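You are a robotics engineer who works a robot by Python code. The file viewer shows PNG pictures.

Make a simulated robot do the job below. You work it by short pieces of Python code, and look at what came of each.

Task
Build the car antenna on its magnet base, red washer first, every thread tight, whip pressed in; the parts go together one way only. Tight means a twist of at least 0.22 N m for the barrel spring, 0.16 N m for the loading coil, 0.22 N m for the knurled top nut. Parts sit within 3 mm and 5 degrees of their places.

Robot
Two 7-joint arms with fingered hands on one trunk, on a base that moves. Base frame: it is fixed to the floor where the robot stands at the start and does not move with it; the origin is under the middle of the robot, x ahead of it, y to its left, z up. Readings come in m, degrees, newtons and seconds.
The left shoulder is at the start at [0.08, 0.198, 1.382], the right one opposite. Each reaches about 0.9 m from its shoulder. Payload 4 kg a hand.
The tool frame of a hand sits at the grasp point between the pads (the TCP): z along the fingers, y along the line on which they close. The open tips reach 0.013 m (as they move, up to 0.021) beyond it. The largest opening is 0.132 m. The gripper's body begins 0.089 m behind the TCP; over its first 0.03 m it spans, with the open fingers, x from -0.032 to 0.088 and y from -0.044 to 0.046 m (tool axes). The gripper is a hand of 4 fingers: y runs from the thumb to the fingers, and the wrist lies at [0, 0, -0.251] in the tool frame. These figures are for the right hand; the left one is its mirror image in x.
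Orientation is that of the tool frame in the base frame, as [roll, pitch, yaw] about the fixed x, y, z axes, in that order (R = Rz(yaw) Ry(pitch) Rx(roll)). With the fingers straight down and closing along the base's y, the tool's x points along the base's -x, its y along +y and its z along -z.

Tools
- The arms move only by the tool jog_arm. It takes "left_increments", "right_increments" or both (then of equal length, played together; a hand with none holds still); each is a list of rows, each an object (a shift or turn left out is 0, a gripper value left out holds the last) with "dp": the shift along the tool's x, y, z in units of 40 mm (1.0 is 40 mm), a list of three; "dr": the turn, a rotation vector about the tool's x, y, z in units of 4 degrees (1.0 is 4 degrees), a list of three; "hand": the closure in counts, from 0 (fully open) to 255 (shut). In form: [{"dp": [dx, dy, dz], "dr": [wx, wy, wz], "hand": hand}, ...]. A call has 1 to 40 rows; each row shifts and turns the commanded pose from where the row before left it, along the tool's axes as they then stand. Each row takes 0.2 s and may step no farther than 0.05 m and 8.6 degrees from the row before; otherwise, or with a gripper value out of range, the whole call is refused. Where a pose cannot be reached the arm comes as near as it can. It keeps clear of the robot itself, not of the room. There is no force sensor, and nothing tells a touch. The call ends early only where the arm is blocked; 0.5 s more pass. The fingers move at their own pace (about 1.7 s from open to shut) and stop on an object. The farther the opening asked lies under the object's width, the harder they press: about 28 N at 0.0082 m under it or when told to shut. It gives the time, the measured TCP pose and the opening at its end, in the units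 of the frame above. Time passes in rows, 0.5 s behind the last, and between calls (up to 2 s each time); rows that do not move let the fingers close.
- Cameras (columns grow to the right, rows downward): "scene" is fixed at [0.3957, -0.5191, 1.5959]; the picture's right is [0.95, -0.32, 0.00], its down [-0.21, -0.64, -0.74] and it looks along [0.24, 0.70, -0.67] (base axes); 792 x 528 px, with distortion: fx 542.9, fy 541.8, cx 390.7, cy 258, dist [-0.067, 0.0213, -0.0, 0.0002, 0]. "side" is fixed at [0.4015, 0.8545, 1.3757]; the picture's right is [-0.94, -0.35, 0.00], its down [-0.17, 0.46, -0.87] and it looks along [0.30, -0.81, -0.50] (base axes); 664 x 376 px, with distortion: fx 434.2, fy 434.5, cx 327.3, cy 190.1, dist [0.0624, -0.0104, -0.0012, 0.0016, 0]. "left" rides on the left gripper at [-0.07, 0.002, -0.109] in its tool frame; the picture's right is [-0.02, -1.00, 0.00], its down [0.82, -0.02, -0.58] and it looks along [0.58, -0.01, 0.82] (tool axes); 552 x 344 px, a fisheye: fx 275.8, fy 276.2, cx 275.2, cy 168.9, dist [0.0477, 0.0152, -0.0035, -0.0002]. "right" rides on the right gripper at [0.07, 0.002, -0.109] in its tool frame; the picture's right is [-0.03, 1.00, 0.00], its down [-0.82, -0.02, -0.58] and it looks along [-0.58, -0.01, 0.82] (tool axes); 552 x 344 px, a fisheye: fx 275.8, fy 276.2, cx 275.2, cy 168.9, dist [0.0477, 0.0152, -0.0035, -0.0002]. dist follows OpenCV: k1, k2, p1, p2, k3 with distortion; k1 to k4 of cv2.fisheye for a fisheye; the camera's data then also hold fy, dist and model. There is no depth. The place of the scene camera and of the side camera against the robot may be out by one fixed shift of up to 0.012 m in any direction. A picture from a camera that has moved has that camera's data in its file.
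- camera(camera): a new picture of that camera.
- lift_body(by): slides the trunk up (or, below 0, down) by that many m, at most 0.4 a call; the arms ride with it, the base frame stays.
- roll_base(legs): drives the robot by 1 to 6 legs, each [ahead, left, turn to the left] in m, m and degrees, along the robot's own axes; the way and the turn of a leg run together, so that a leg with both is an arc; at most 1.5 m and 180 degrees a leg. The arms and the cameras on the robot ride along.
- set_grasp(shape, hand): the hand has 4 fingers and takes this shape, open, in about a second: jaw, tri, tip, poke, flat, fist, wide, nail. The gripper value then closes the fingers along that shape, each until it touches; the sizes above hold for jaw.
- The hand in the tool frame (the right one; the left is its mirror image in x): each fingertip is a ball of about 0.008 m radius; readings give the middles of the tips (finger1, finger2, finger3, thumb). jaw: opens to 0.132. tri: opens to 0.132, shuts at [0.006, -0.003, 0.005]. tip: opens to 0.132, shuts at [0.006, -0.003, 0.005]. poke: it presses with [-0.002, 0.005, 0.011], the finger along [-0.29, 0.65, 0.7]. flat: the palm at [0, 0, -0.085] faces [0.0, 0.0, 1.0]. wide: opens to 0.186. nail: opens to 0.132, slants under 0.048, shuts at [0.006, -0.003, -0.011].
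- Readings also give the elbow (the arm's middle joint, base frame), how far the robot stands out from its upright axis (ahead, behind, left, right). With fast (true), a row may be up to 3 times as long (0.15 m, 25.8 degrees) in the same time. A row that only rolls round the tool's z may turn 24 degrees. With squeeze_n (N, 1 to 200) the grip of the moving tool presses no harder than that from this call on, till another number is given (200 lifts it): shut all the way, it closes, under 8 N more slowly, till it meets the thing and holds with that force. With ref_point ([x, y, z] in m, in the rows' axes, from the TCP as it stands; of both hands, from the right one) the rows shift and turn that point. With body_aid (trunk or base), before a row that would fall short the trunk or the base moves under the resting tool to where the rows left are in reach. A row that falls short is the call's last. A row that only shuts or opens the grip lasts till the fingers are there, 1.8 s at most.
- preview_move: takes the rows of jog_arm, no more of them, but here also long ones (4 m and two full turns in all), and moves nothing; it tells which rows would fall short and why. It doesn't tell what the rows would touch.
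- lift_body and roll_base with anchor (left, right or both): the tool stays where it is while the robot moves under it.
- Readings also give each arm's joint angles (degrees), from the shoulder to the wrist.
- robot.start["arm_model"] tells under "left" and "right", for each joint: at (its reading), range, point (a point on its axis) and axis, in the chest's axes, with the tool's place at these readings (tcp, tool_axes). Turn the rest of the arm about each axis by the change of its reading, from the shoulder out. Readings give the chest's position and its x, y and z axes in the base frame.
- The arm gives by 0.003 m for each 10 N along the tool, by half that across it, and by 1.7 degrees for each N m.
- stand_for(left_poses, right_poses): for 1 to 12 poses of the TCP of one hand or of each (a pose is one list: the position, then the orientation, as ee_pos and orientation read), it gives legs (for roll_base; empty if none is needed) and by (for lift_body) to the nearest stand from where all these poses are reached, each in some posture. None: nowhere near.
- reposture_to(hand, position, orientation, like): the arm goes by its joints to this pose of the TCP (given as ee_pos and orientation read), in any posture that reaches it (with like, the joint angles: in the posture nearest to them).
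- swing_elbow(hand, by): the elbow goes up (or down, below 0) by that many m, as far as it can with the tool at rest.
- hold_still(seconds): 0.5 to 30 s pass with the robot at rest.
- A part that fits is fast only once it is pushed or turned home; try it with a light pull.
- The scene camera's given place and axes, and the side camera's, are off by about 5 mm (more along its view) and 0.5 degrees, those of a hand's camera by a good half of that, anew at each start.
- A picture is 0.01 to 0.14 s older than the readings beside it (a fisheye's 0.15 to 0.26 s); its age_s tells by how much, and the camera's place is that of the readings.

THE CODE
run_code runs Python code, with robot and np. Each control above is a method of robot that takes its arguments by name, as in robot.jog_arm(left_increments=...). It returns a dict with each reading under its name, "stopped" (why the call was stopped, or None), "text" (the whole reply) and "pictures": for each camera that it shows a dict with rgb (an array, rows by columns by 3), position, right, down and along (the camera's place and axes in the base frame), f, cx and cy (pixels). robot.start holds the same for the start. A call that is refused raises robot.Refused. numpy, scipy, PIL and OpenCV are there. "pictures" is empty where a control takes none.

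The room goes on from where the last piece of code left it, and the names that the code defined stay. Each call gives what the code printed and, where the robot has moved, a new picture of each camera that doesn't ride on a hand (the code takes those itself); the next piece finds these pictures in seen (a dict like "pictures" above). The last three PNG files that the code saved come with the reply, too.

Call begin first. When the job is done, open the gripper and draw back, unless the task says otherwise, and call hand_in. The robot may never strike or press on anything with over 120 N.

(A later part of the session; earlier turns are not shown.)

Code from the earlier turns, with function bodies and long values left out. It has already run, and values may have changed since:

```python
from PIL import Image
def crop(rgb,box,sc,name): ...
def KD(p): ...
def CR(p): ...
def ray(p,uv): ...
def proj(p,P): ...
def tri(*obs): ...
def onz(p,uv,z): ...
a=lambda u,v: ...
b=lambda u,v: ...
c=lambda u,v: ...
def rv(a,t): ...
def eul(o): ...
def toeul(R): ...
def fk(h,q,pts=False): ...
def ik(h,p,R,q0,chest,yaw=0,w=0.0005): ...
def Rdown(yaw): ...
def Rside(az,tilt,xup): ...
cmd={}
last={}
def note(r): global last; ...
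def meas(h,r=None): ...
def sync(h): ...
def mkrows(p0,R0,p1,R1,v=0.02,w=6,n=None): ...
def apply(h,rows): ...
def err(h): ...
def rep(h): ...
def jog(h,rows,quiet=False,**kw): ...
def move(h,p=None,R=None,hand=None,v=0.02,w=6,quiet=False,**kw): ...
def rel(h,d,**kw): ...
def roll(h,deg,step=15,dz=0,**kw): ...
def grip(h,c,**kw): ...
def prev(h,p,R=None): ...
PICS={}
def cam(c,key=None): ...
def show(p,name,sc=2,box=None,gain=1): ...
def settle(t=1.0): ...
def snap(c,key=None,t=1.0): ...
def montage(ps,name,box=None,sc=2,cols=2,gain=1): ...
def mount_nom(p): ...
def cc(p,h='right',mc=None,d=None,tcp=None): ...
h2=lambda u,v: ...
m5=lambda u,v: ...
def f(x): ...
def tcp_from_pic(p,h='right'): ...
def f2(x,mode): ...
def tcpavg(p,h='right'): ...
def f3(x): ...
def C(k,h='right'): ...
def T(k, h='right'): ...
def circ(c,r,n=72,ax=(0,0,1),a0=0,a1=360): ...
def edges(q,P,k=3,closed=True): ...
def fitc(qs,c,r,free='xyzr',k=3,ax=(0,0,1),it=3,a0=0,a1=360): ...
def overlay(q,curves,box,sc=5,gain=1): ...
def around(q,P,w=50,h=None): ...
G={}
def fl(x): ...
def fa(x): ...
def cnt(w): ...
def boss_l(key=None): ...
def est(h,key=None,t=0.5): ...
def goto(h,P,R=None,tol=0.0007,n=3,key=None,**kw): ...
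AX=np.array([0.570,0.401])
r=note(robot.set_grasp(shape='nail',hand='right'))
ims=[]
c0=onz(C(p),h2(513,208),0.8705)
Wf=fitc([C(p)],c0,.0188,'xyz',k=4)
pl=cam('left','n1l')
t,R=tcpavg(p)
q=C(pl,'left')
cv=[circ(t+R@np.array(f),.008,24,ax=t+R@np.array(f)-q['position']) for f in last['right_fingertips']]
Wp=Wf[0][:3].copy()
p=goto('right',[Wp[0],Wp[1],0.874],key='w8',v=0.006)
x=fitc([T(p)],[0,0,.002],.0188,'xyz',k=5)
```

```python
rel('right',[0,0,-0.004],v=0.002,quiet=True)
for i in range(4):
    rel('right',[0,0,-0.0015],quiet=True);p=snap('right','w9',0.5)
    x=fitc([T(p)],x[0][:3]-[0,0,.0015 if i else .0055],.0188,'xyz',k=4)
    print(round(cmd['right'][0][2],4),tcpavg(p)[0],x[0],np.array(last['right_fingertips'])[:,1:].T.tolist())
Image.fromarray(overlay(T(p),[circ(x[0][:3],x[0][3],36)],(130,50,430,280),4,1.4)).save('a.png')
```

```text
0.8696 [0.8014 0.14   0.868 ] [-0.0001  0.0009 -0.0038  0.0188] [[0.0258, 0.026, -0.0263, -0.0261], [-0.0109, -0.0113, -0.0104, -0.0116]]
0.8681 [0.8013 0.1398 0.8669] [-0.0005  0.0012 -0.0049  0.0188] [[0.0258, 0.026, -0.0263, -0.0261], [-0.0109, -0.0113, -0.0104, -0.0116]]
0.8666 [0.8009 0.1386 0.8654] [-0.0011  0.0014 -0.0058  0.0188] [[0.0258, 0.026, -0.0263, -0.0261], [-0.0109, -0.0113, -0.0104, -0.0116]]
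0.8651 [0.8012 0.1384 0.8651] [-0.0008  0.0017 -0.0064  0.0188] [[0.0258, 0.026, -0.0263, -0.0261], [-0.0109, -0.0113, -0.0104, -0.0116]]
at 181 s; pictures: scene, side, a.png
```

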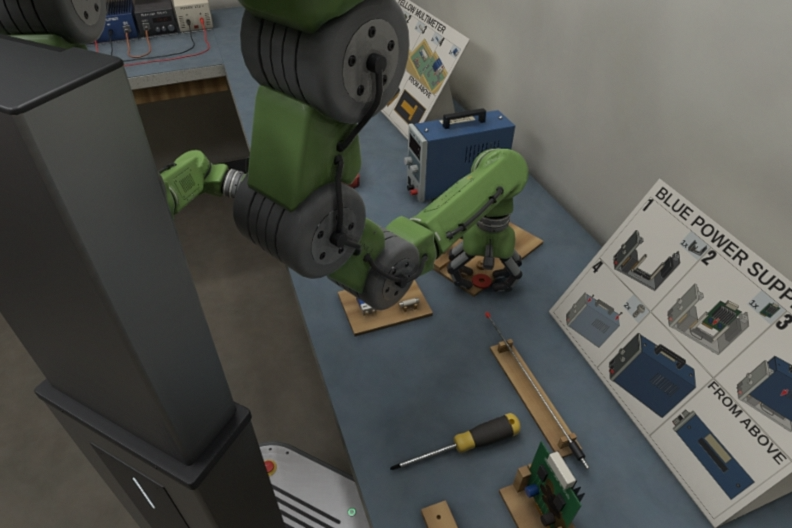

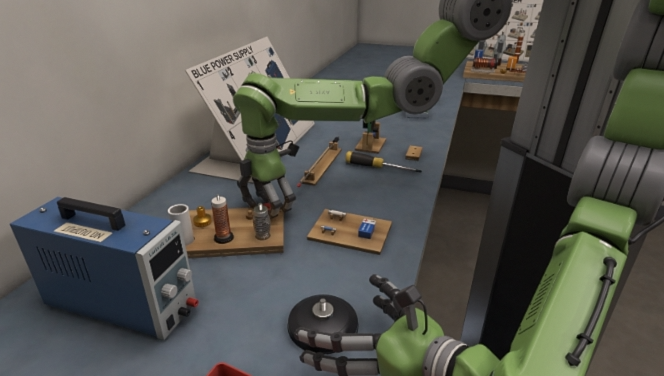

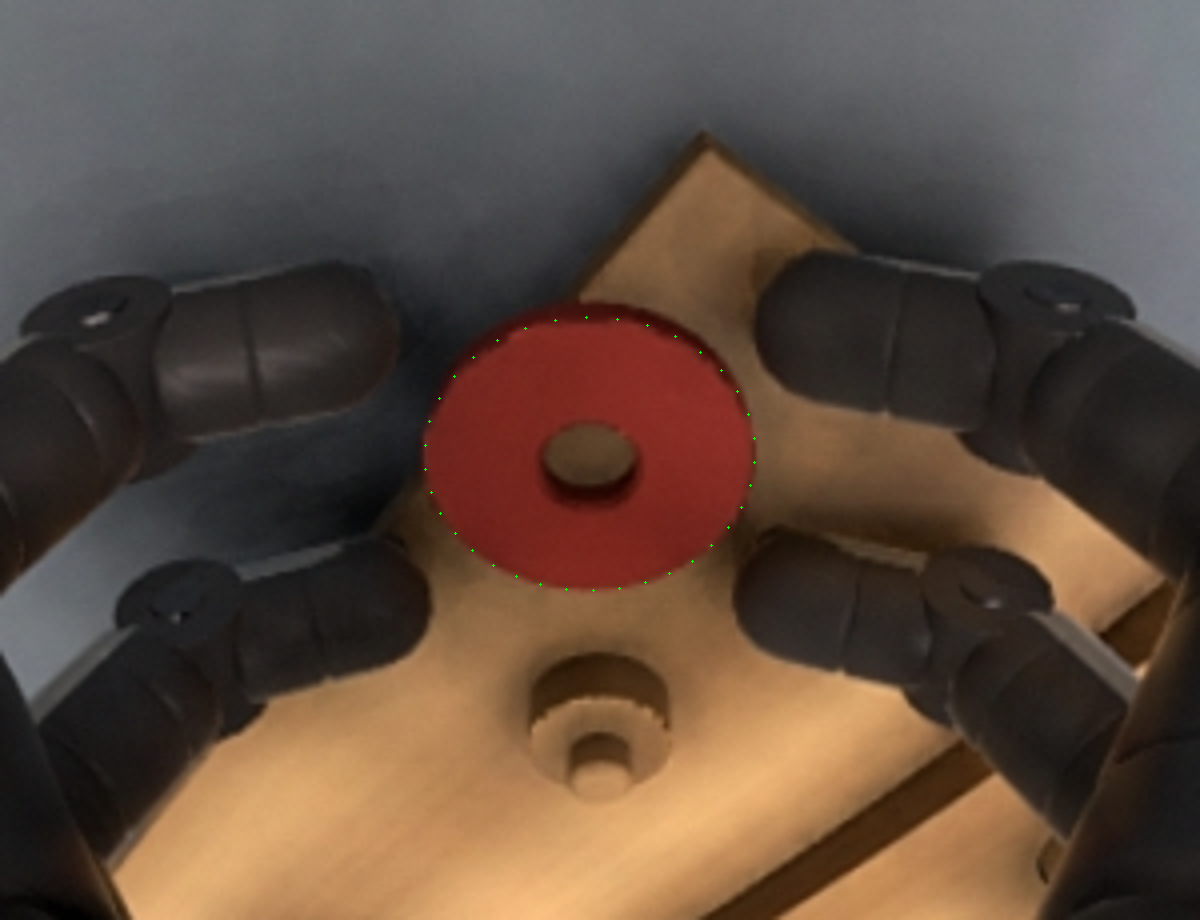

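```python
grip('right',228,squeeze_n=5);p=snap('right','w10',1.0);print(last['right_width'],last['right_fingertips'])
rel('right',[0,0,0.010],v=0.005);p2=snap('right','w11',1.0);print(last['right_width'],last['right_fingertips'])
montage([p,p2],'a.png',box=(190,70,360,240),sc=4,gain=1.5)
```

```text
right pos [0.8015 0.1393 0.8663] ori [-179.8, 0.2, -115.9] err mm [ 1.7 -2.1  1.2] deg [ 0.2 -0.2 -0.1] w 0.0163 q [ 14. -18.  43.  69. 141. 116.  18.] t 182.9
0.016 [[0.0179, 0.0161, -0.0111], [-0.0182, 0.0136, -0.0104], [-0.0178, -0.0162, -0.0105], [0.0183, -0.0182, -0.0106]]
right pos [0.8005 0.1382 0.8743] ori [-179.7, 0.2, -115.9] err mm [ 0.7 -3.2 -0.8] deg [ 0.3 -0.2 -0.1] w 0.0159 q [ 14. -19.  45.  70. 140. 118.  17.] t 184.8
0.0159 [[0.0179, 0.0161, -0.0111], [-0.0182, 0.0136, -0.0104], [-0.0178, -0.0147, -0.011], [0.0178, -0.0169, -0.011]]
at 186 s; pictures: scene, side, a.png
```

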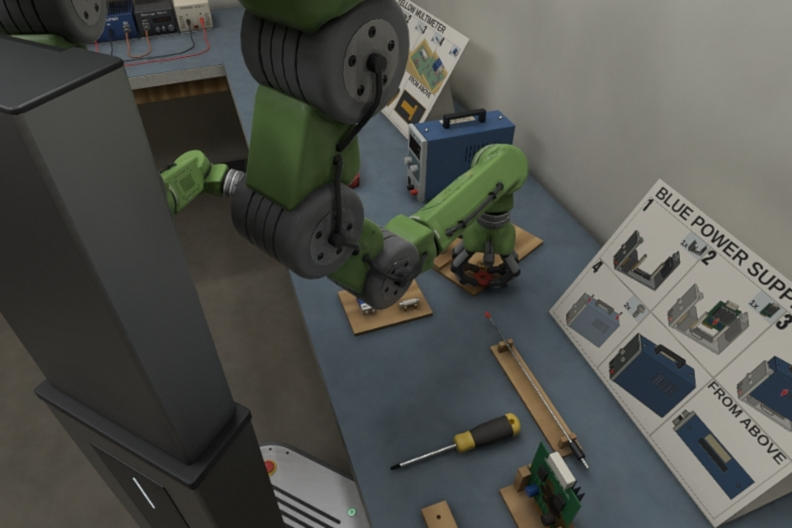

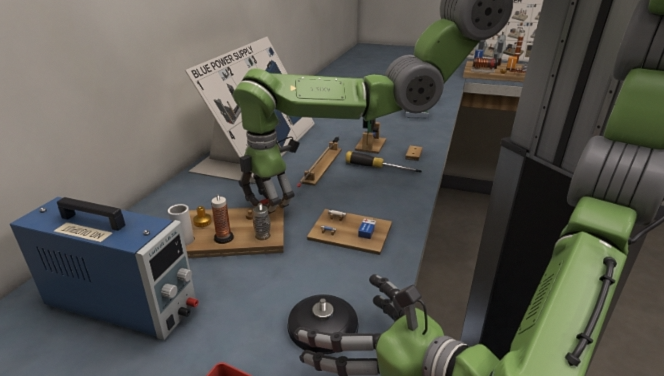

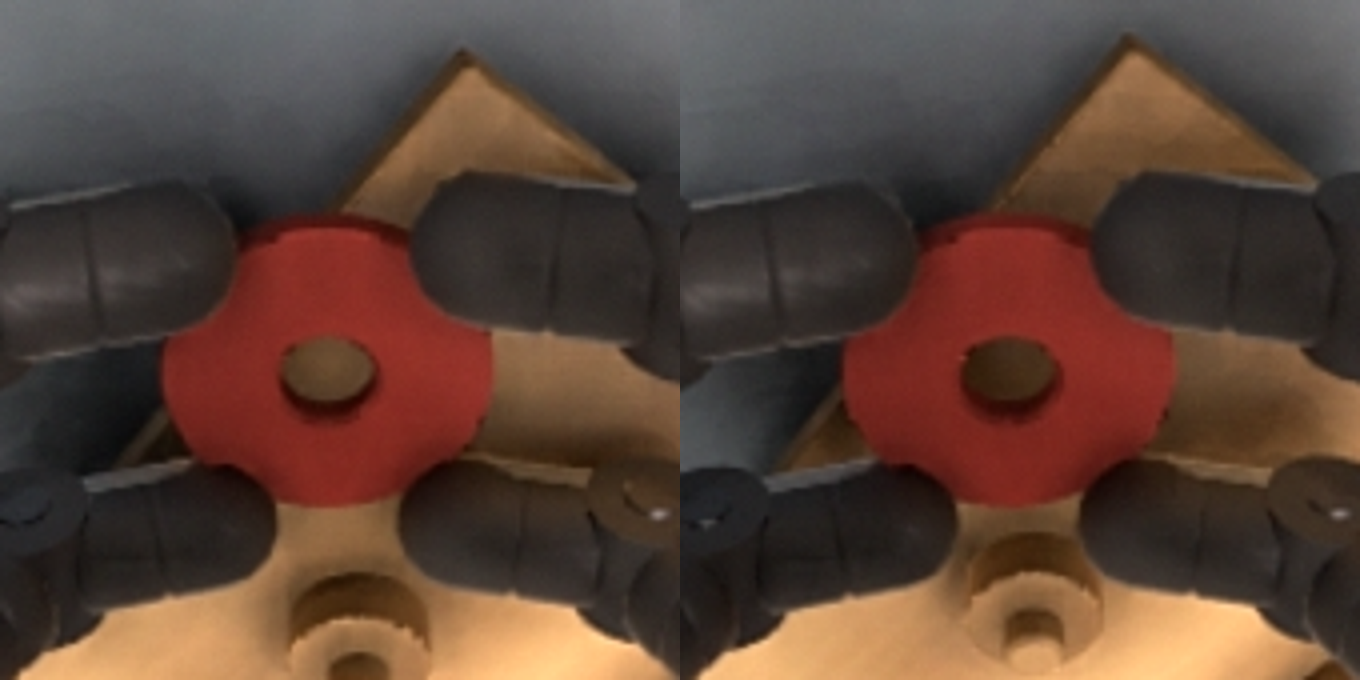

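```python
def wash(p): return fitc([T(p)],[0,0,-.0065],.0188,'xyz',k=3)
print(wash(PICS['w11']))
p=snap('right','w12',10);print(wash(p),last['right_width'])
x0=wash(PICS['w11'])[0]
assert np.abs(wash(p)[0]-x0).max()<0.0012
move('right',[0.80,0.135,0.93],v=0.006,quiet=True)
move('right',[0.66,0.16,0.93],v=0.01,quiet=True)
p=snap('right',None,.5);print(wash(p),last['right_width'])
move('right',[0.61,0.30,0.935],Rdown(335),v=0.01,w=5,quiet=True)
p=goto('right',np.r_[AX,0.925],key='w13',v=0.008,tol=0.0012);pl=cam('left','w13l');print(wash(p),last['right_width'])
show(p,'a.png',4,(130,10,430,230),1.3);show(pl,'b.png',4,(130,0,430,220),1.3)
```

```text
(array([ 0.0006, -0.0008, -0.0071,  0.0188]), 0.39, 47)
(array([ 0.0002, -0.001 , -0.0062,  0.0188]), 0.3, 49) 0.0156
(array([ 0.0009, -0.001 , -0.0072,  0.0188]), 0.23, 45) 0.016
right at [0.5703 0.4015 0.9242] err [ 0.3  0.5 -0.8] off [-0.8  2.1  0.9] tries 1 tilt [-0.06 -0.17 -0.09] q [-35.  -1.  48.  52. 138. 122. -27.]
(array([-0.0007, -0.0011, -0.0055,  0.0188]), 0.27, 51) 0.0159
at 212 s; pictures: scene, side, a.png, b.png
```

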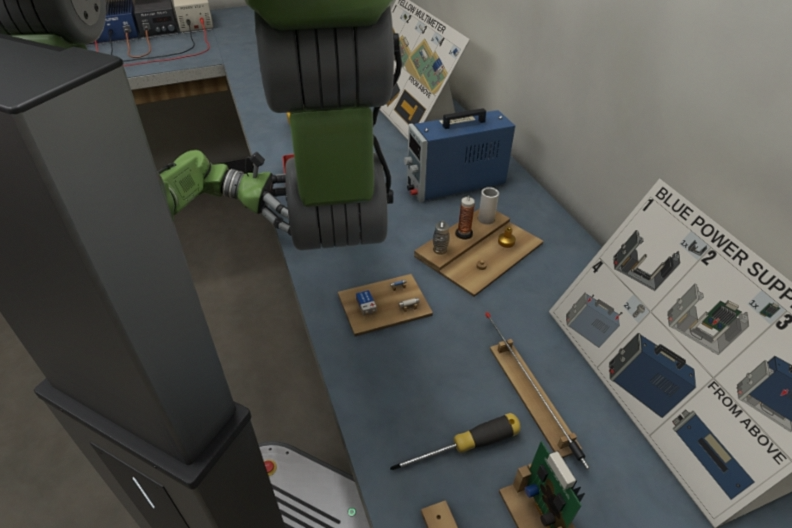

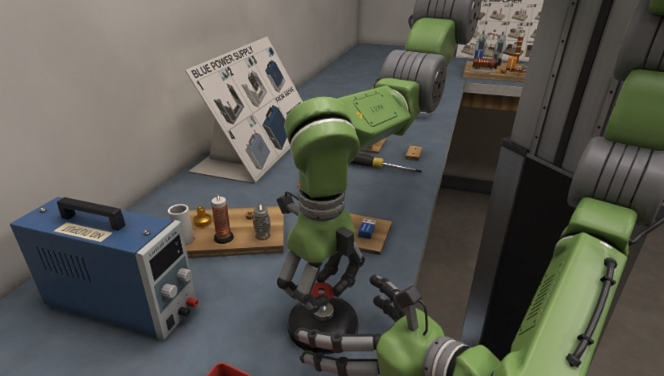

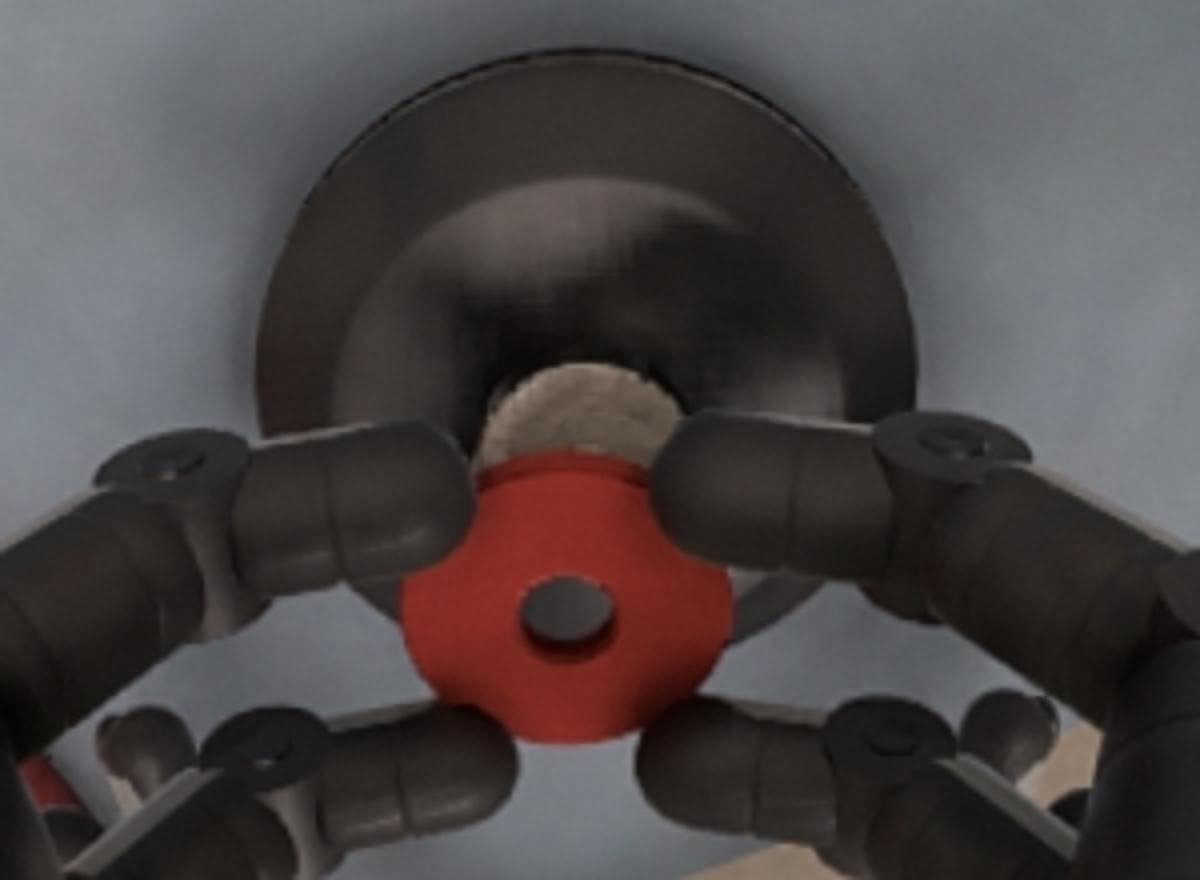

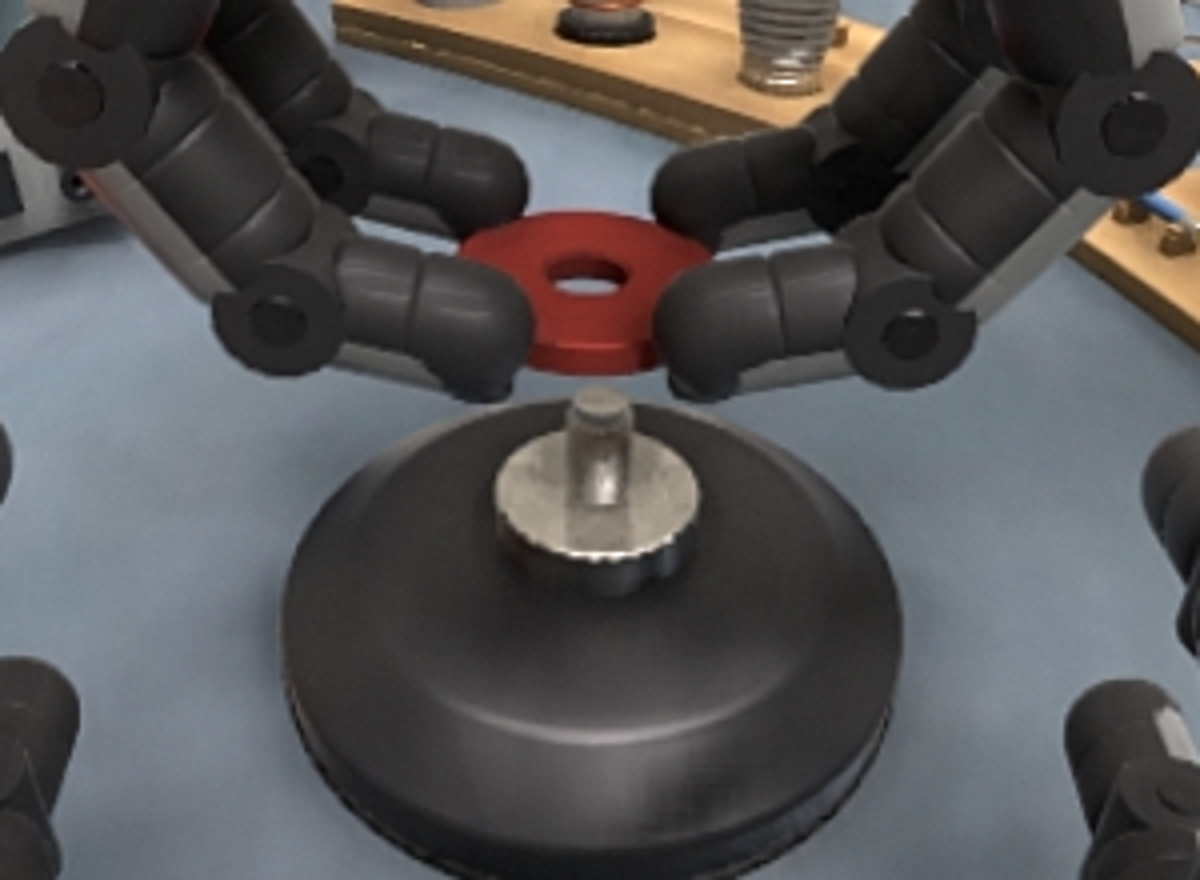

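```python
def base_r(p):
    return fitc([C(p)],np.r_[AX,.8711],.0537,'xyz',k=4)
def wash_off(key):
    p=snap('right',key,.5);pl=cam('left',key+'l');t,R=tcpavg(p)
    b=base_r(p);w=t+R@np.array([0.0002,-0.001,-0.0065])
    w=fitc([C(p)],w,.0188,'xy',k=3)
    bl=fitc([C(pl,'left')],np.r_[AX,.8925],.0158,'xy',k=4);wl=fitc([C(pl,'left')],w[0][:3],.0188,'xy',k=4)
    print('tcp',t,'base',b,'washer',w,'d',(b[0]-w[0])[:2]*1000,'\n left',bl,wl,(bl[0]-wl[0])[:2]*1000)
    Image.fromarray(np.hstack([overlay(C(p),[circ(b[0][:3],b[0][3],48),circ(w[0][:3],.0188,36),circ(np.r_[b[0][:2],.91],.004,18)],(185,15,365,215),4,1.3),overlay(C(pl,'left'),[circ(bl[0][:3],.0158,36),circ(wl[0][:3],.0188,36)],(185,15,365,215),4,1.3)])).save('a.png')
    return (b[0]-w[0])[:2],(bl[0]-wl[0])[:2]
d,dl=wash_off('w14')
```

```text
tcp [0.5704 0.4015 0.9242] base (array([0.5696, 0.4002, 0.8706, 0.0537]), 0.22, 34) washer (array([0.5706, 0.4025, 0.9307, 0.0188]), 0.42, 47) d [-0.975  -2.2512] 
 left (array([0.5703, 0.3993, 0.8925, 0.0158]), 0.49, 72) (array([0.5735, 0.4014, 0.9307, 0.0188]), 0.51, 45) [-3.2397 -2.0995]
at 212 s; pictures: scene, side, a.png
```

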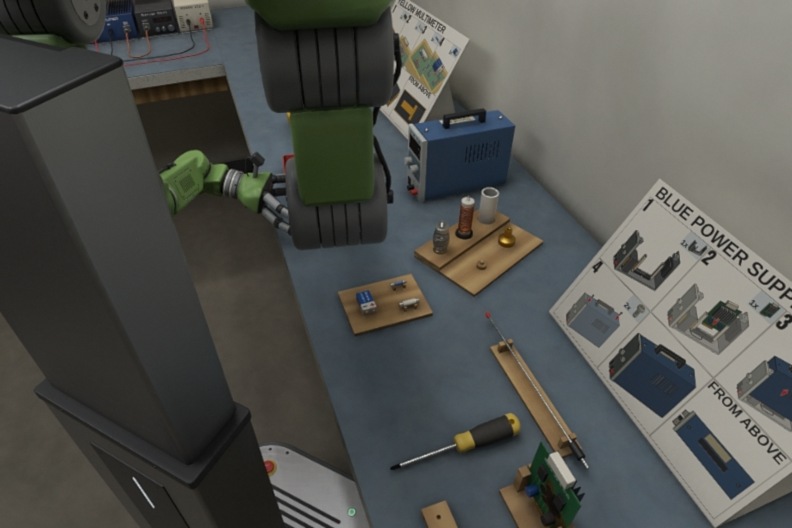

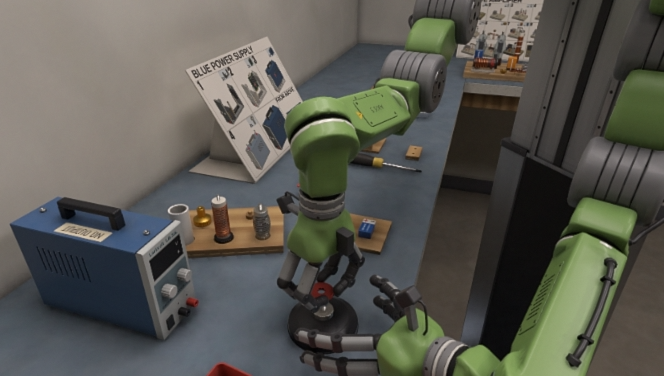

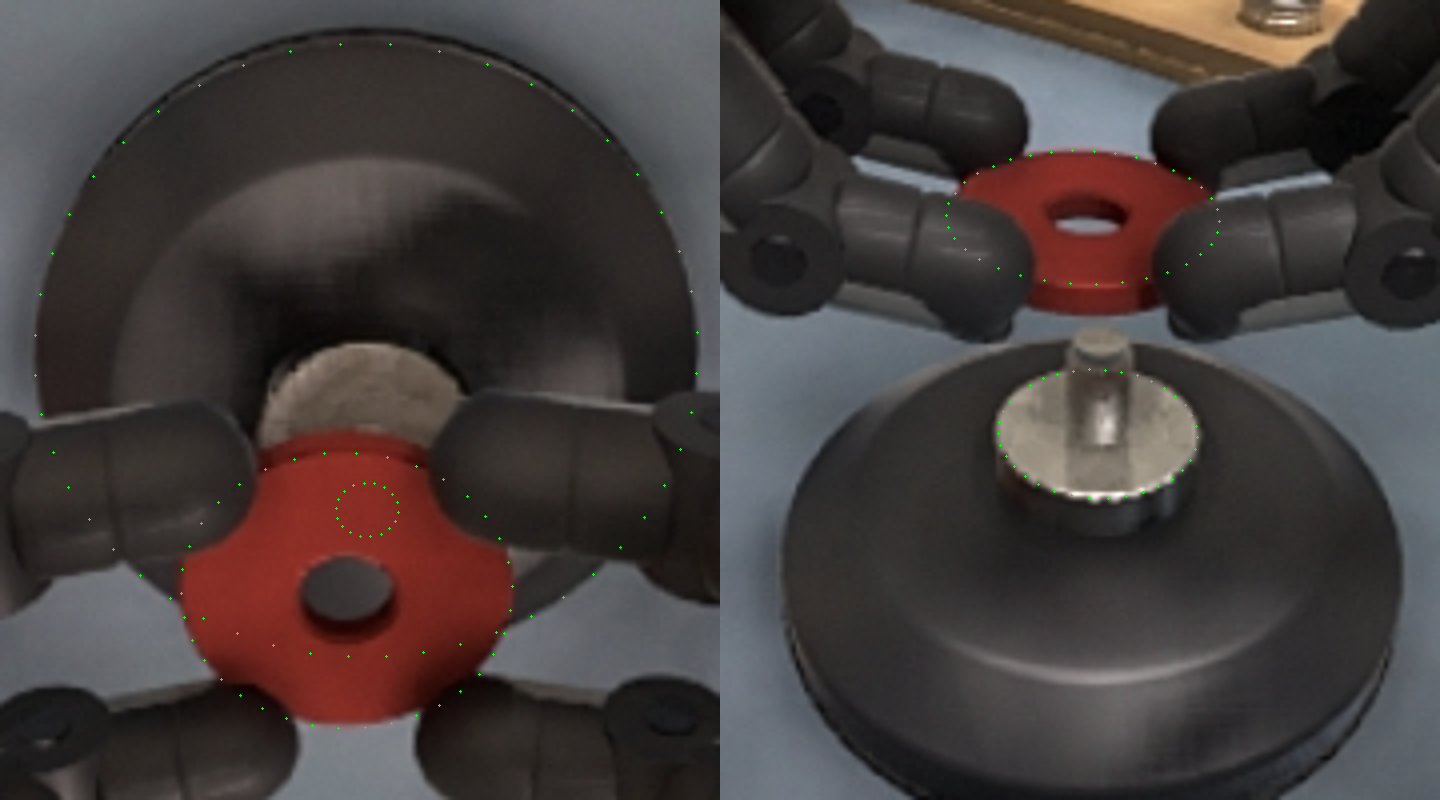

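```python
AX=np.array([0.5698,0.400])
rel('right',[-0.0012,-0.0023,-0.0135],v=0.004,quiet=True)
d,dl=wash_off('w15')
```

```text
tcp [0.5697 0.3987 0.9118] base (array([0.5697, 0.3997, 0.8708, 0.0537]), 0.25, 41) washer (array([0.5702, 0.3999, 0.9183, 0.0188]), 0.28, 48) d [-0.4381 -0.1377] 
 left (array([0.5702, 0.3993, 0.8925, 0.0158]), 0.27, 56) (array([0.572 , 0.3993, 0.9183, 0.0188]), 0.34, 48) [-1.8047  0.0545]
at 214 s; pictures: scene, side, a.png
```

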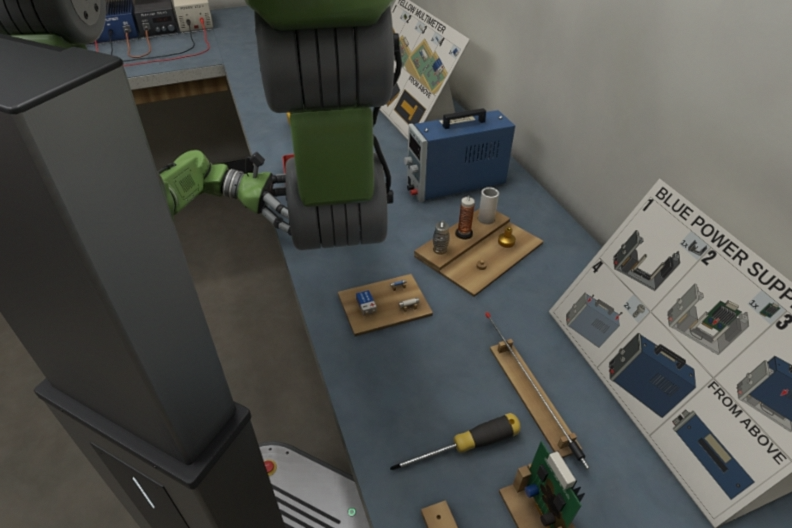

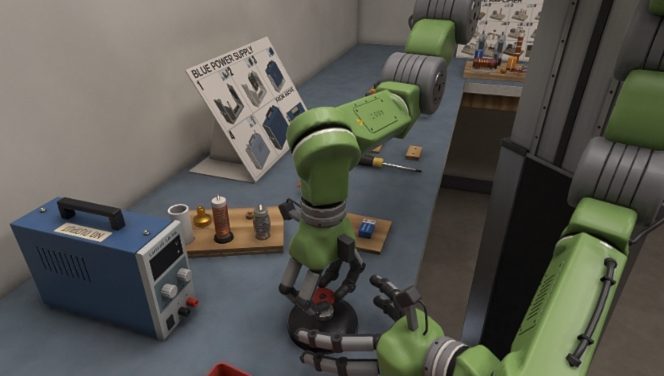

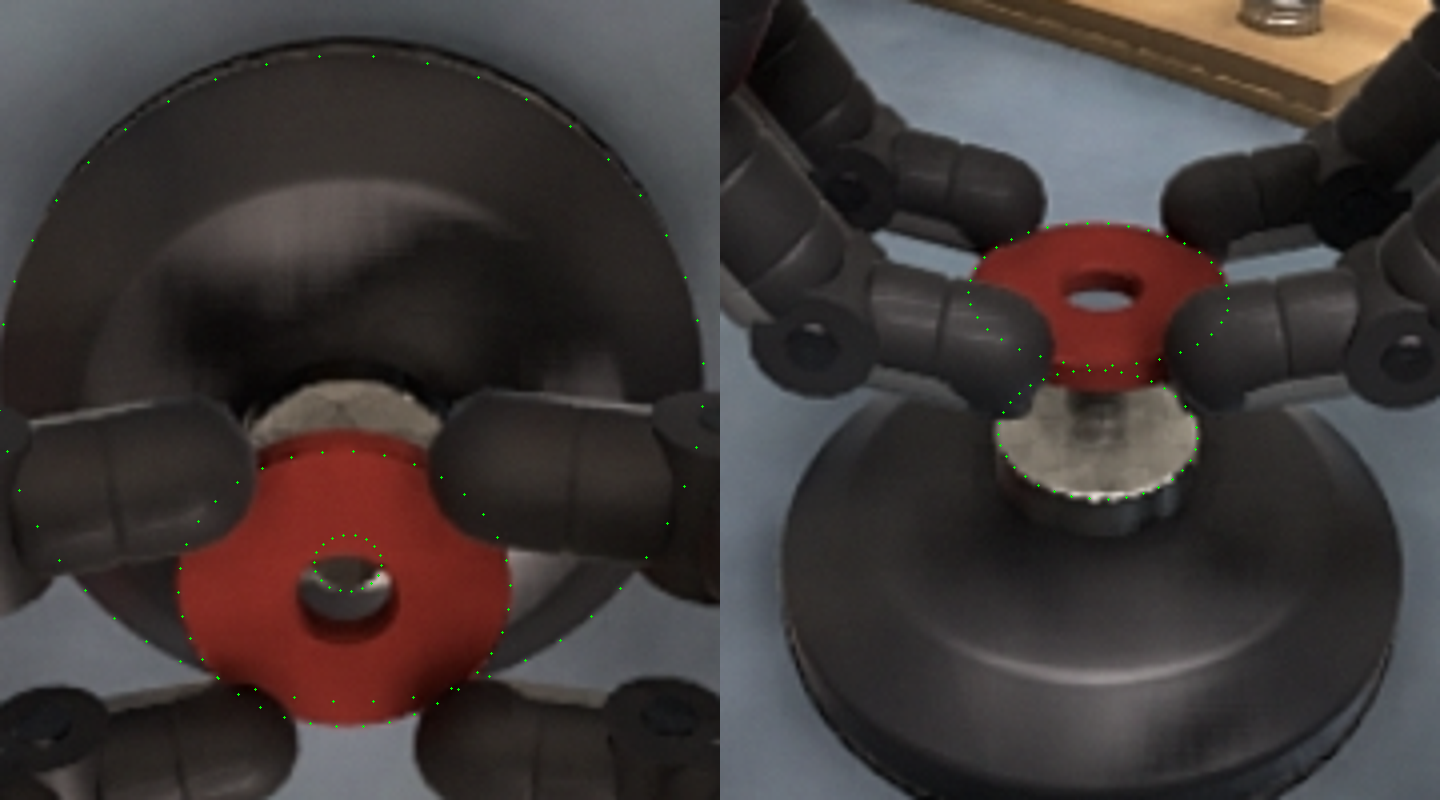

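```python
rel('right',[-0.0005,0,-0.005],v=0.002,quiet=True)
d,dl=wash_off('w16');print(wash(PICS['w16']))
```

```text
tcp [0.5685 0.3999 0.9073] base (array([0.57  , 0.3997, 0.8726, 0.0537]), 0.37, 46) washer (array([0.569 , 0.4009, 0.9138, 0.0188]), 0.23, 45) d [ 0.9598 -1.1551] 
 left (array([0.5702, 0.3992, 0.8925, 0.0158]), 0.22, 33) (array([0.5704, 0.4002, 0.9138, 0.0188]), 0.31, 50) [-0.2063 -0.9985]
(array([-0.0001, -0.0011, -0.0063,  0.0188]), 0.24, 44)
at 215 s; pictures: scene, side, a.png
```

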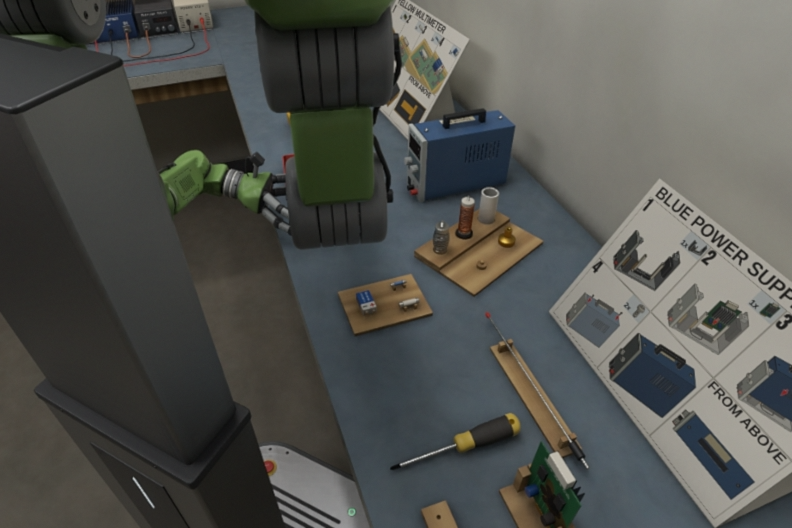

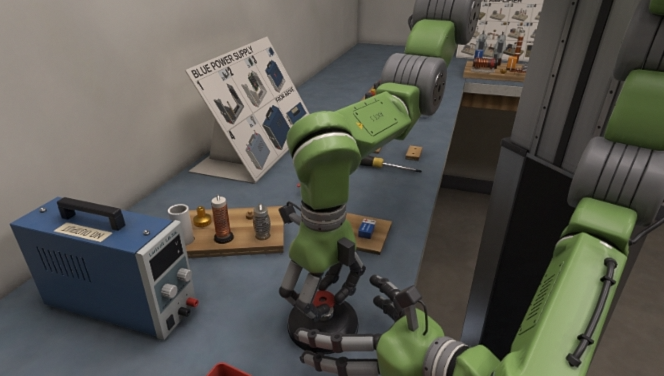

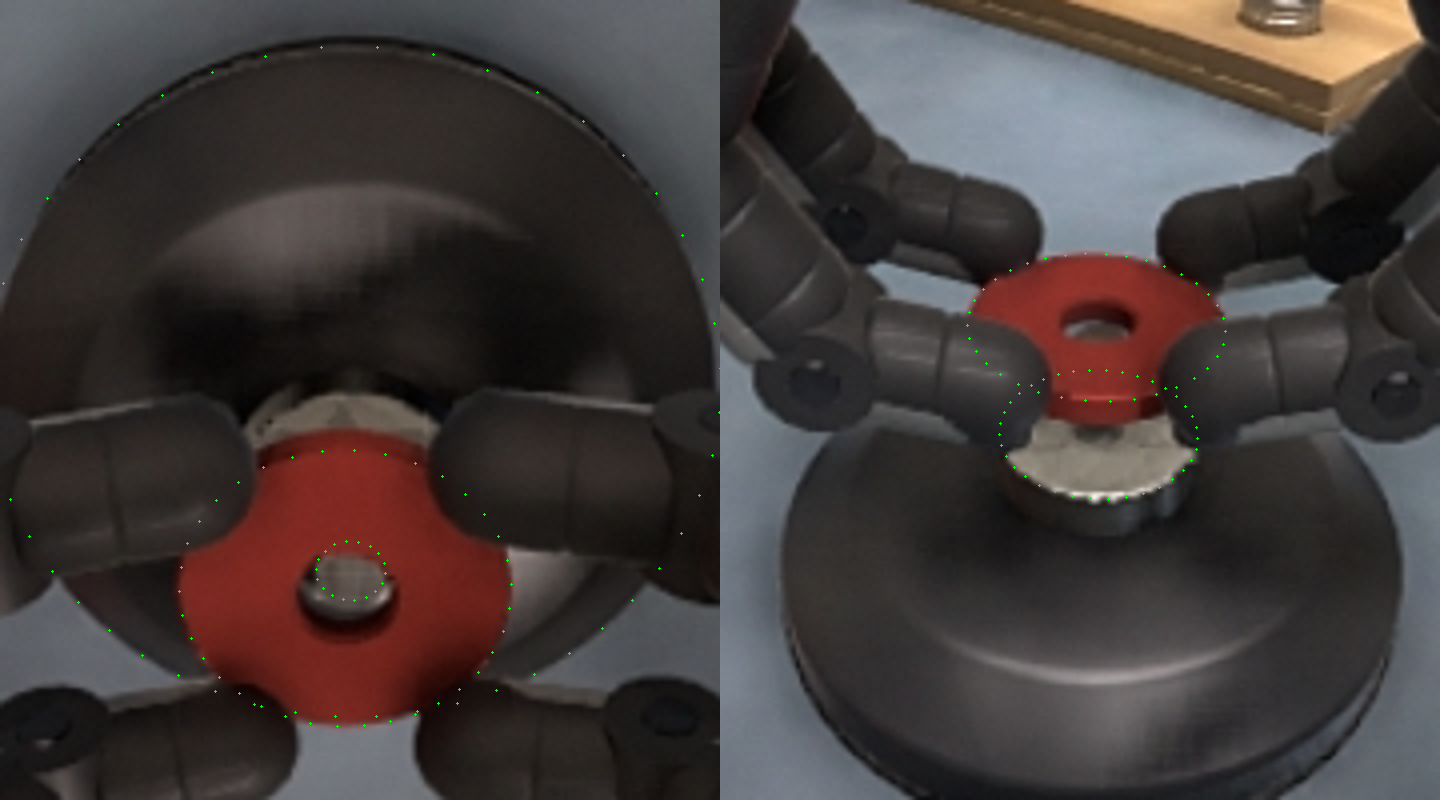

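```python
rel('right',[0.0003,-0.0007,0],quiet=True)
rel('right',[0,0,-0.007],v=0.0015,quiet=True)
d,dl=wash_off('w17');print(wash(PICS['w17']))
```

```text
tcp [0.5692 0.3984 0.8987] base (array([0.5692, 0.4002, 0.8704, 0.0537]), 0.2, 38) washer (array([0.5694, 0.3996, 0.9052, 0.0188]), 0.26, 49) d [-0.2253  0.5586] 
 left (array([0.5704, 0.3997, 0.8925, 0.0158]), 0.27, 28) (array([0.5722, 0.3984, 0.9052, 0.0188]), 0.32, 54) [-1.7749  1.2062]
(array([-0.0003, -0.0012, -0.0064,  0.0188]), 0.25, 49)
at 218 s; pictures: scene, side, a.png
```

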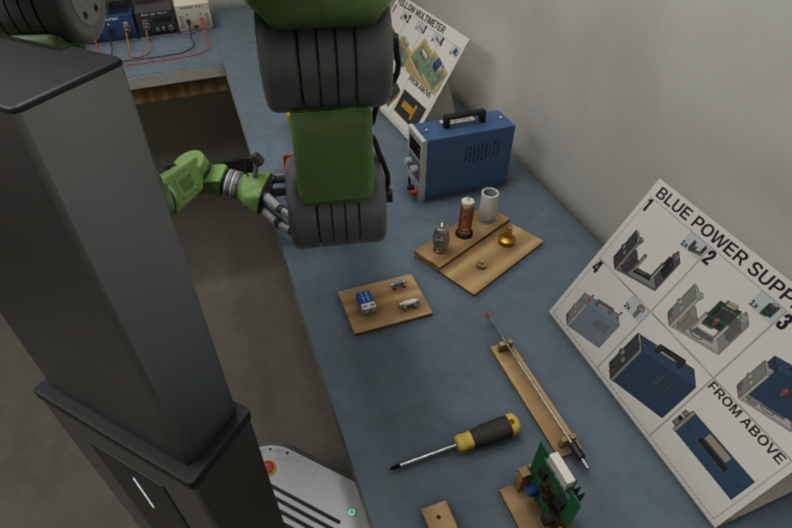

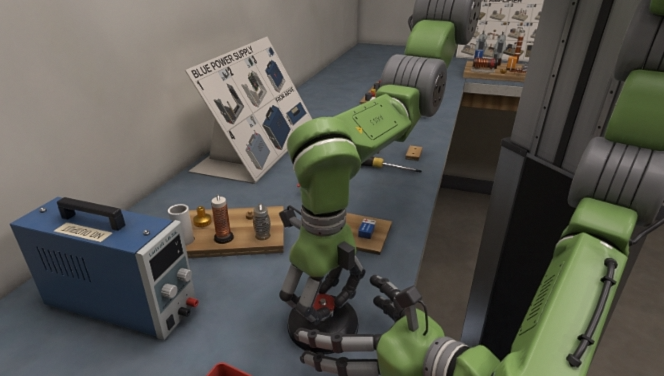

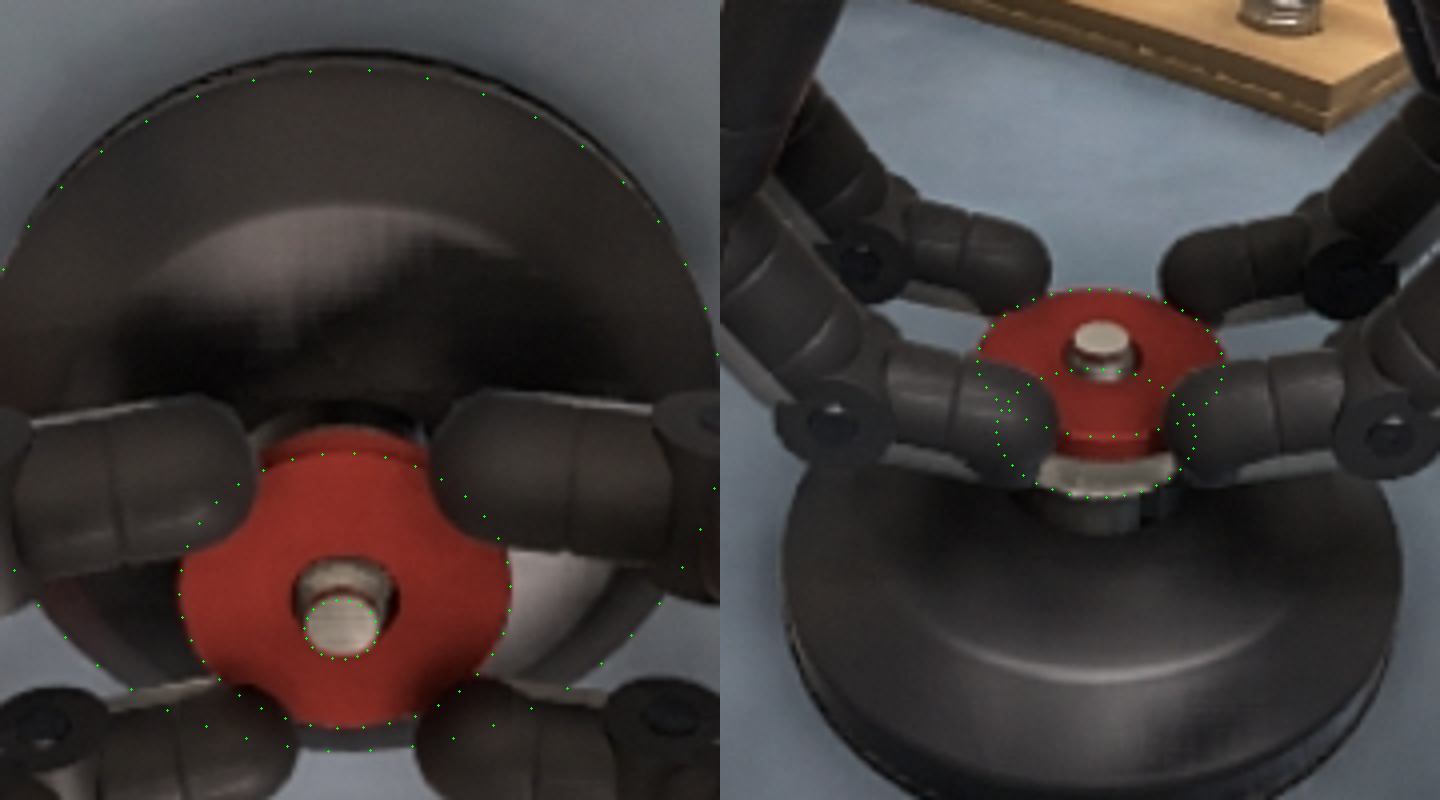

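```python
rel('right',[0,0.0003,-0.0075],v=0.002,quiet=True)
grip('right',185);settle(.5)
rel('right',[0,0,0.05],v=0.008,quiet=True)
note(robot.set_grasp(shape='jaw',hand='right'))
p=snap('right','w18');pl=cam('left','w18l')
b=base_r(p);w=fitc([C(p)],np.r_[AX,.897],.0188,'xyz');print(b,w)
montage([p,pl],'a.png',box=(185,15,365,215),sc=4,gain=1.3)
```

```text
right pos [0.5685 0.3974 0.8916] ori [180.0, -0.1, -25.1] err mm [ 0.4 -3.4 -0.5] deg [-0.   0.1  0.1] w 0.036 q [-35.   0.  42.  51. 142. 115. -23.] t 220.7
(array([0.569 , 0.3996, 0.8713, 0.0537]), 0.05, 64) (array([0.5697, 0.3988, 0.8985, 0.0188]), 0.24, 69)
at 225 s; pictures: scene, side, a.png
```

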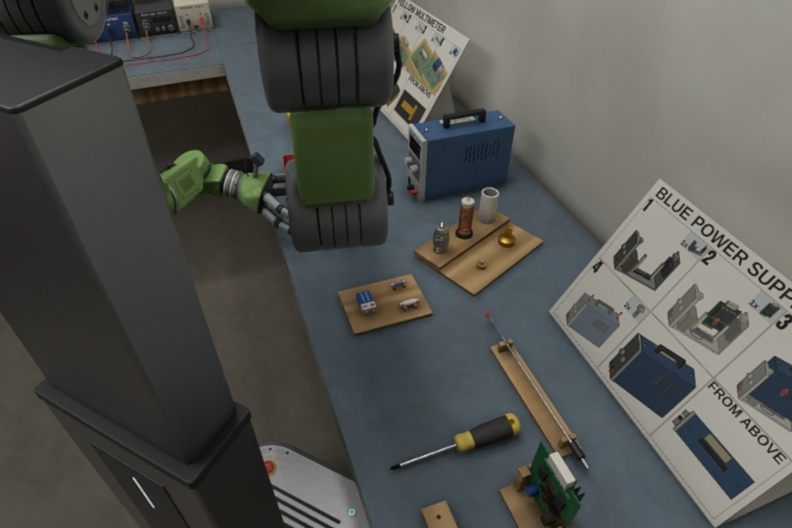

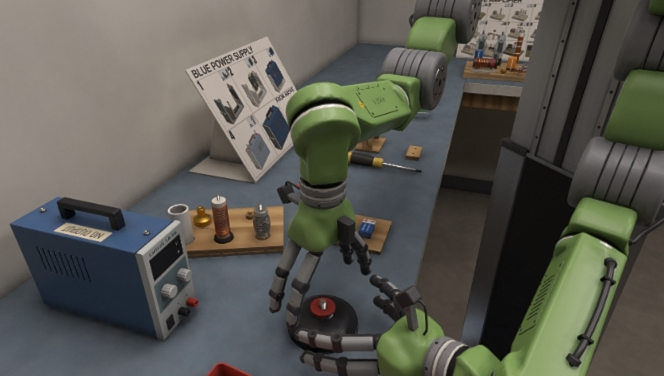

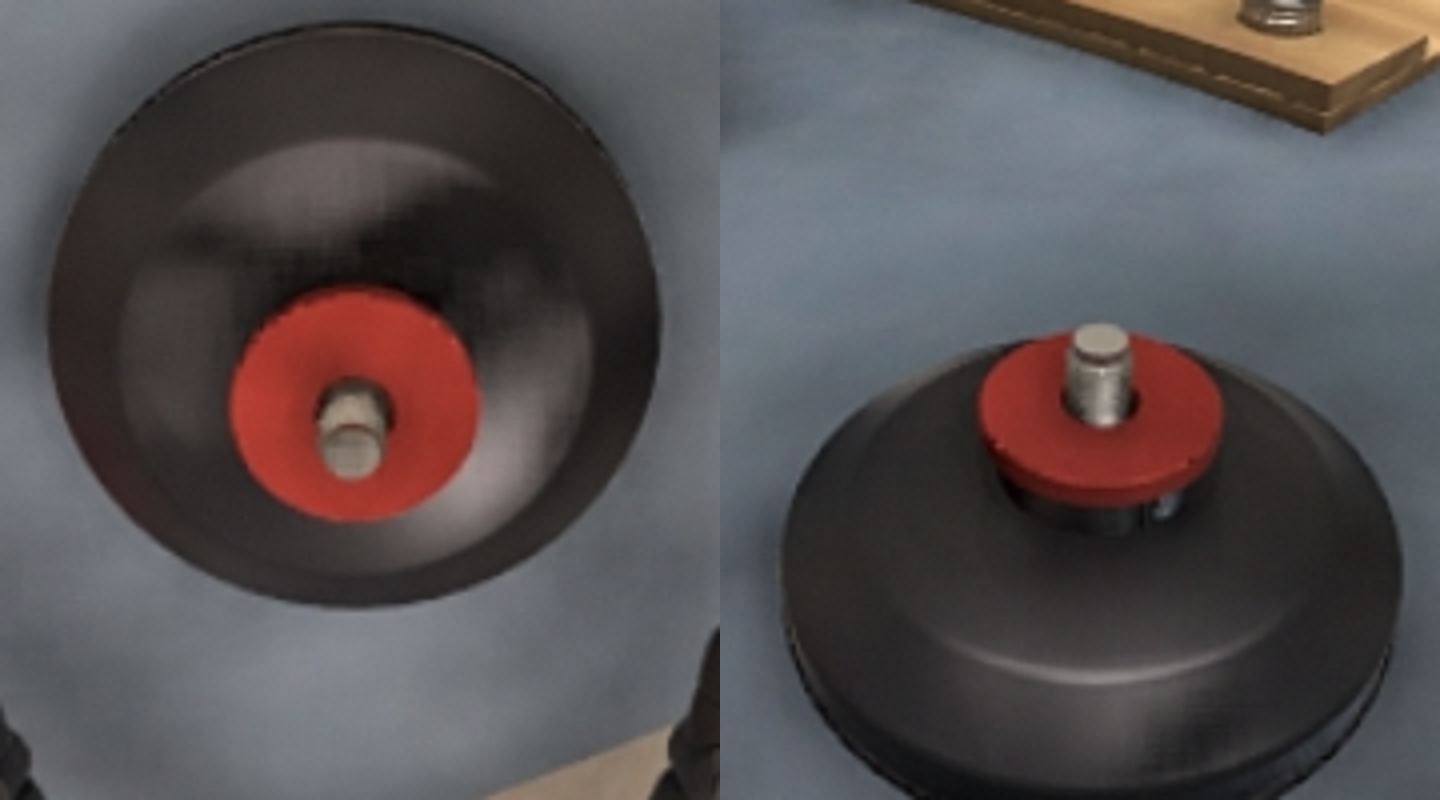

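```python
AX=np.array([0.5695,0.3997])
SP=G['sptop'][0]
move('right',np.r_[AX,1.02],quiet=True,hand=cnt(0.045),squeeze_n=20)
move('right',[0.70,0.28,1.02],Rdown(205),quiet=True)
p=goto('right',[SP[0],SP[1],0.975],key='s1',tol=0.001)
x=fitc([C(p)],SP[:3],SP[3],'xyz',k=4);print(x)
Image.fromarray(overlay(C(p),[circ(x[0][:3],x[0][3],36)]+[circ(np.r_[x[0][:2],z],r,36) for z,r in[(.8767,.0135),(.903,.016)]],(160,30,400,260),5,1.3)).save('a.png')
```

```text
right at [0.7559 0.2435 0.975 ] err [ 0.6 -0.  -0. ] off [-1.4  2.1  1. ] tries 0 tilt [-0.11 -0.01 -0.07] q [ -2. -15.  54.  71. 125. 142.  57.]
(array([0.7535, 0.2426, 0.944 , 0.0128]), 0.26, 72)
at 233 s; pictures: scene, side, a.png
```

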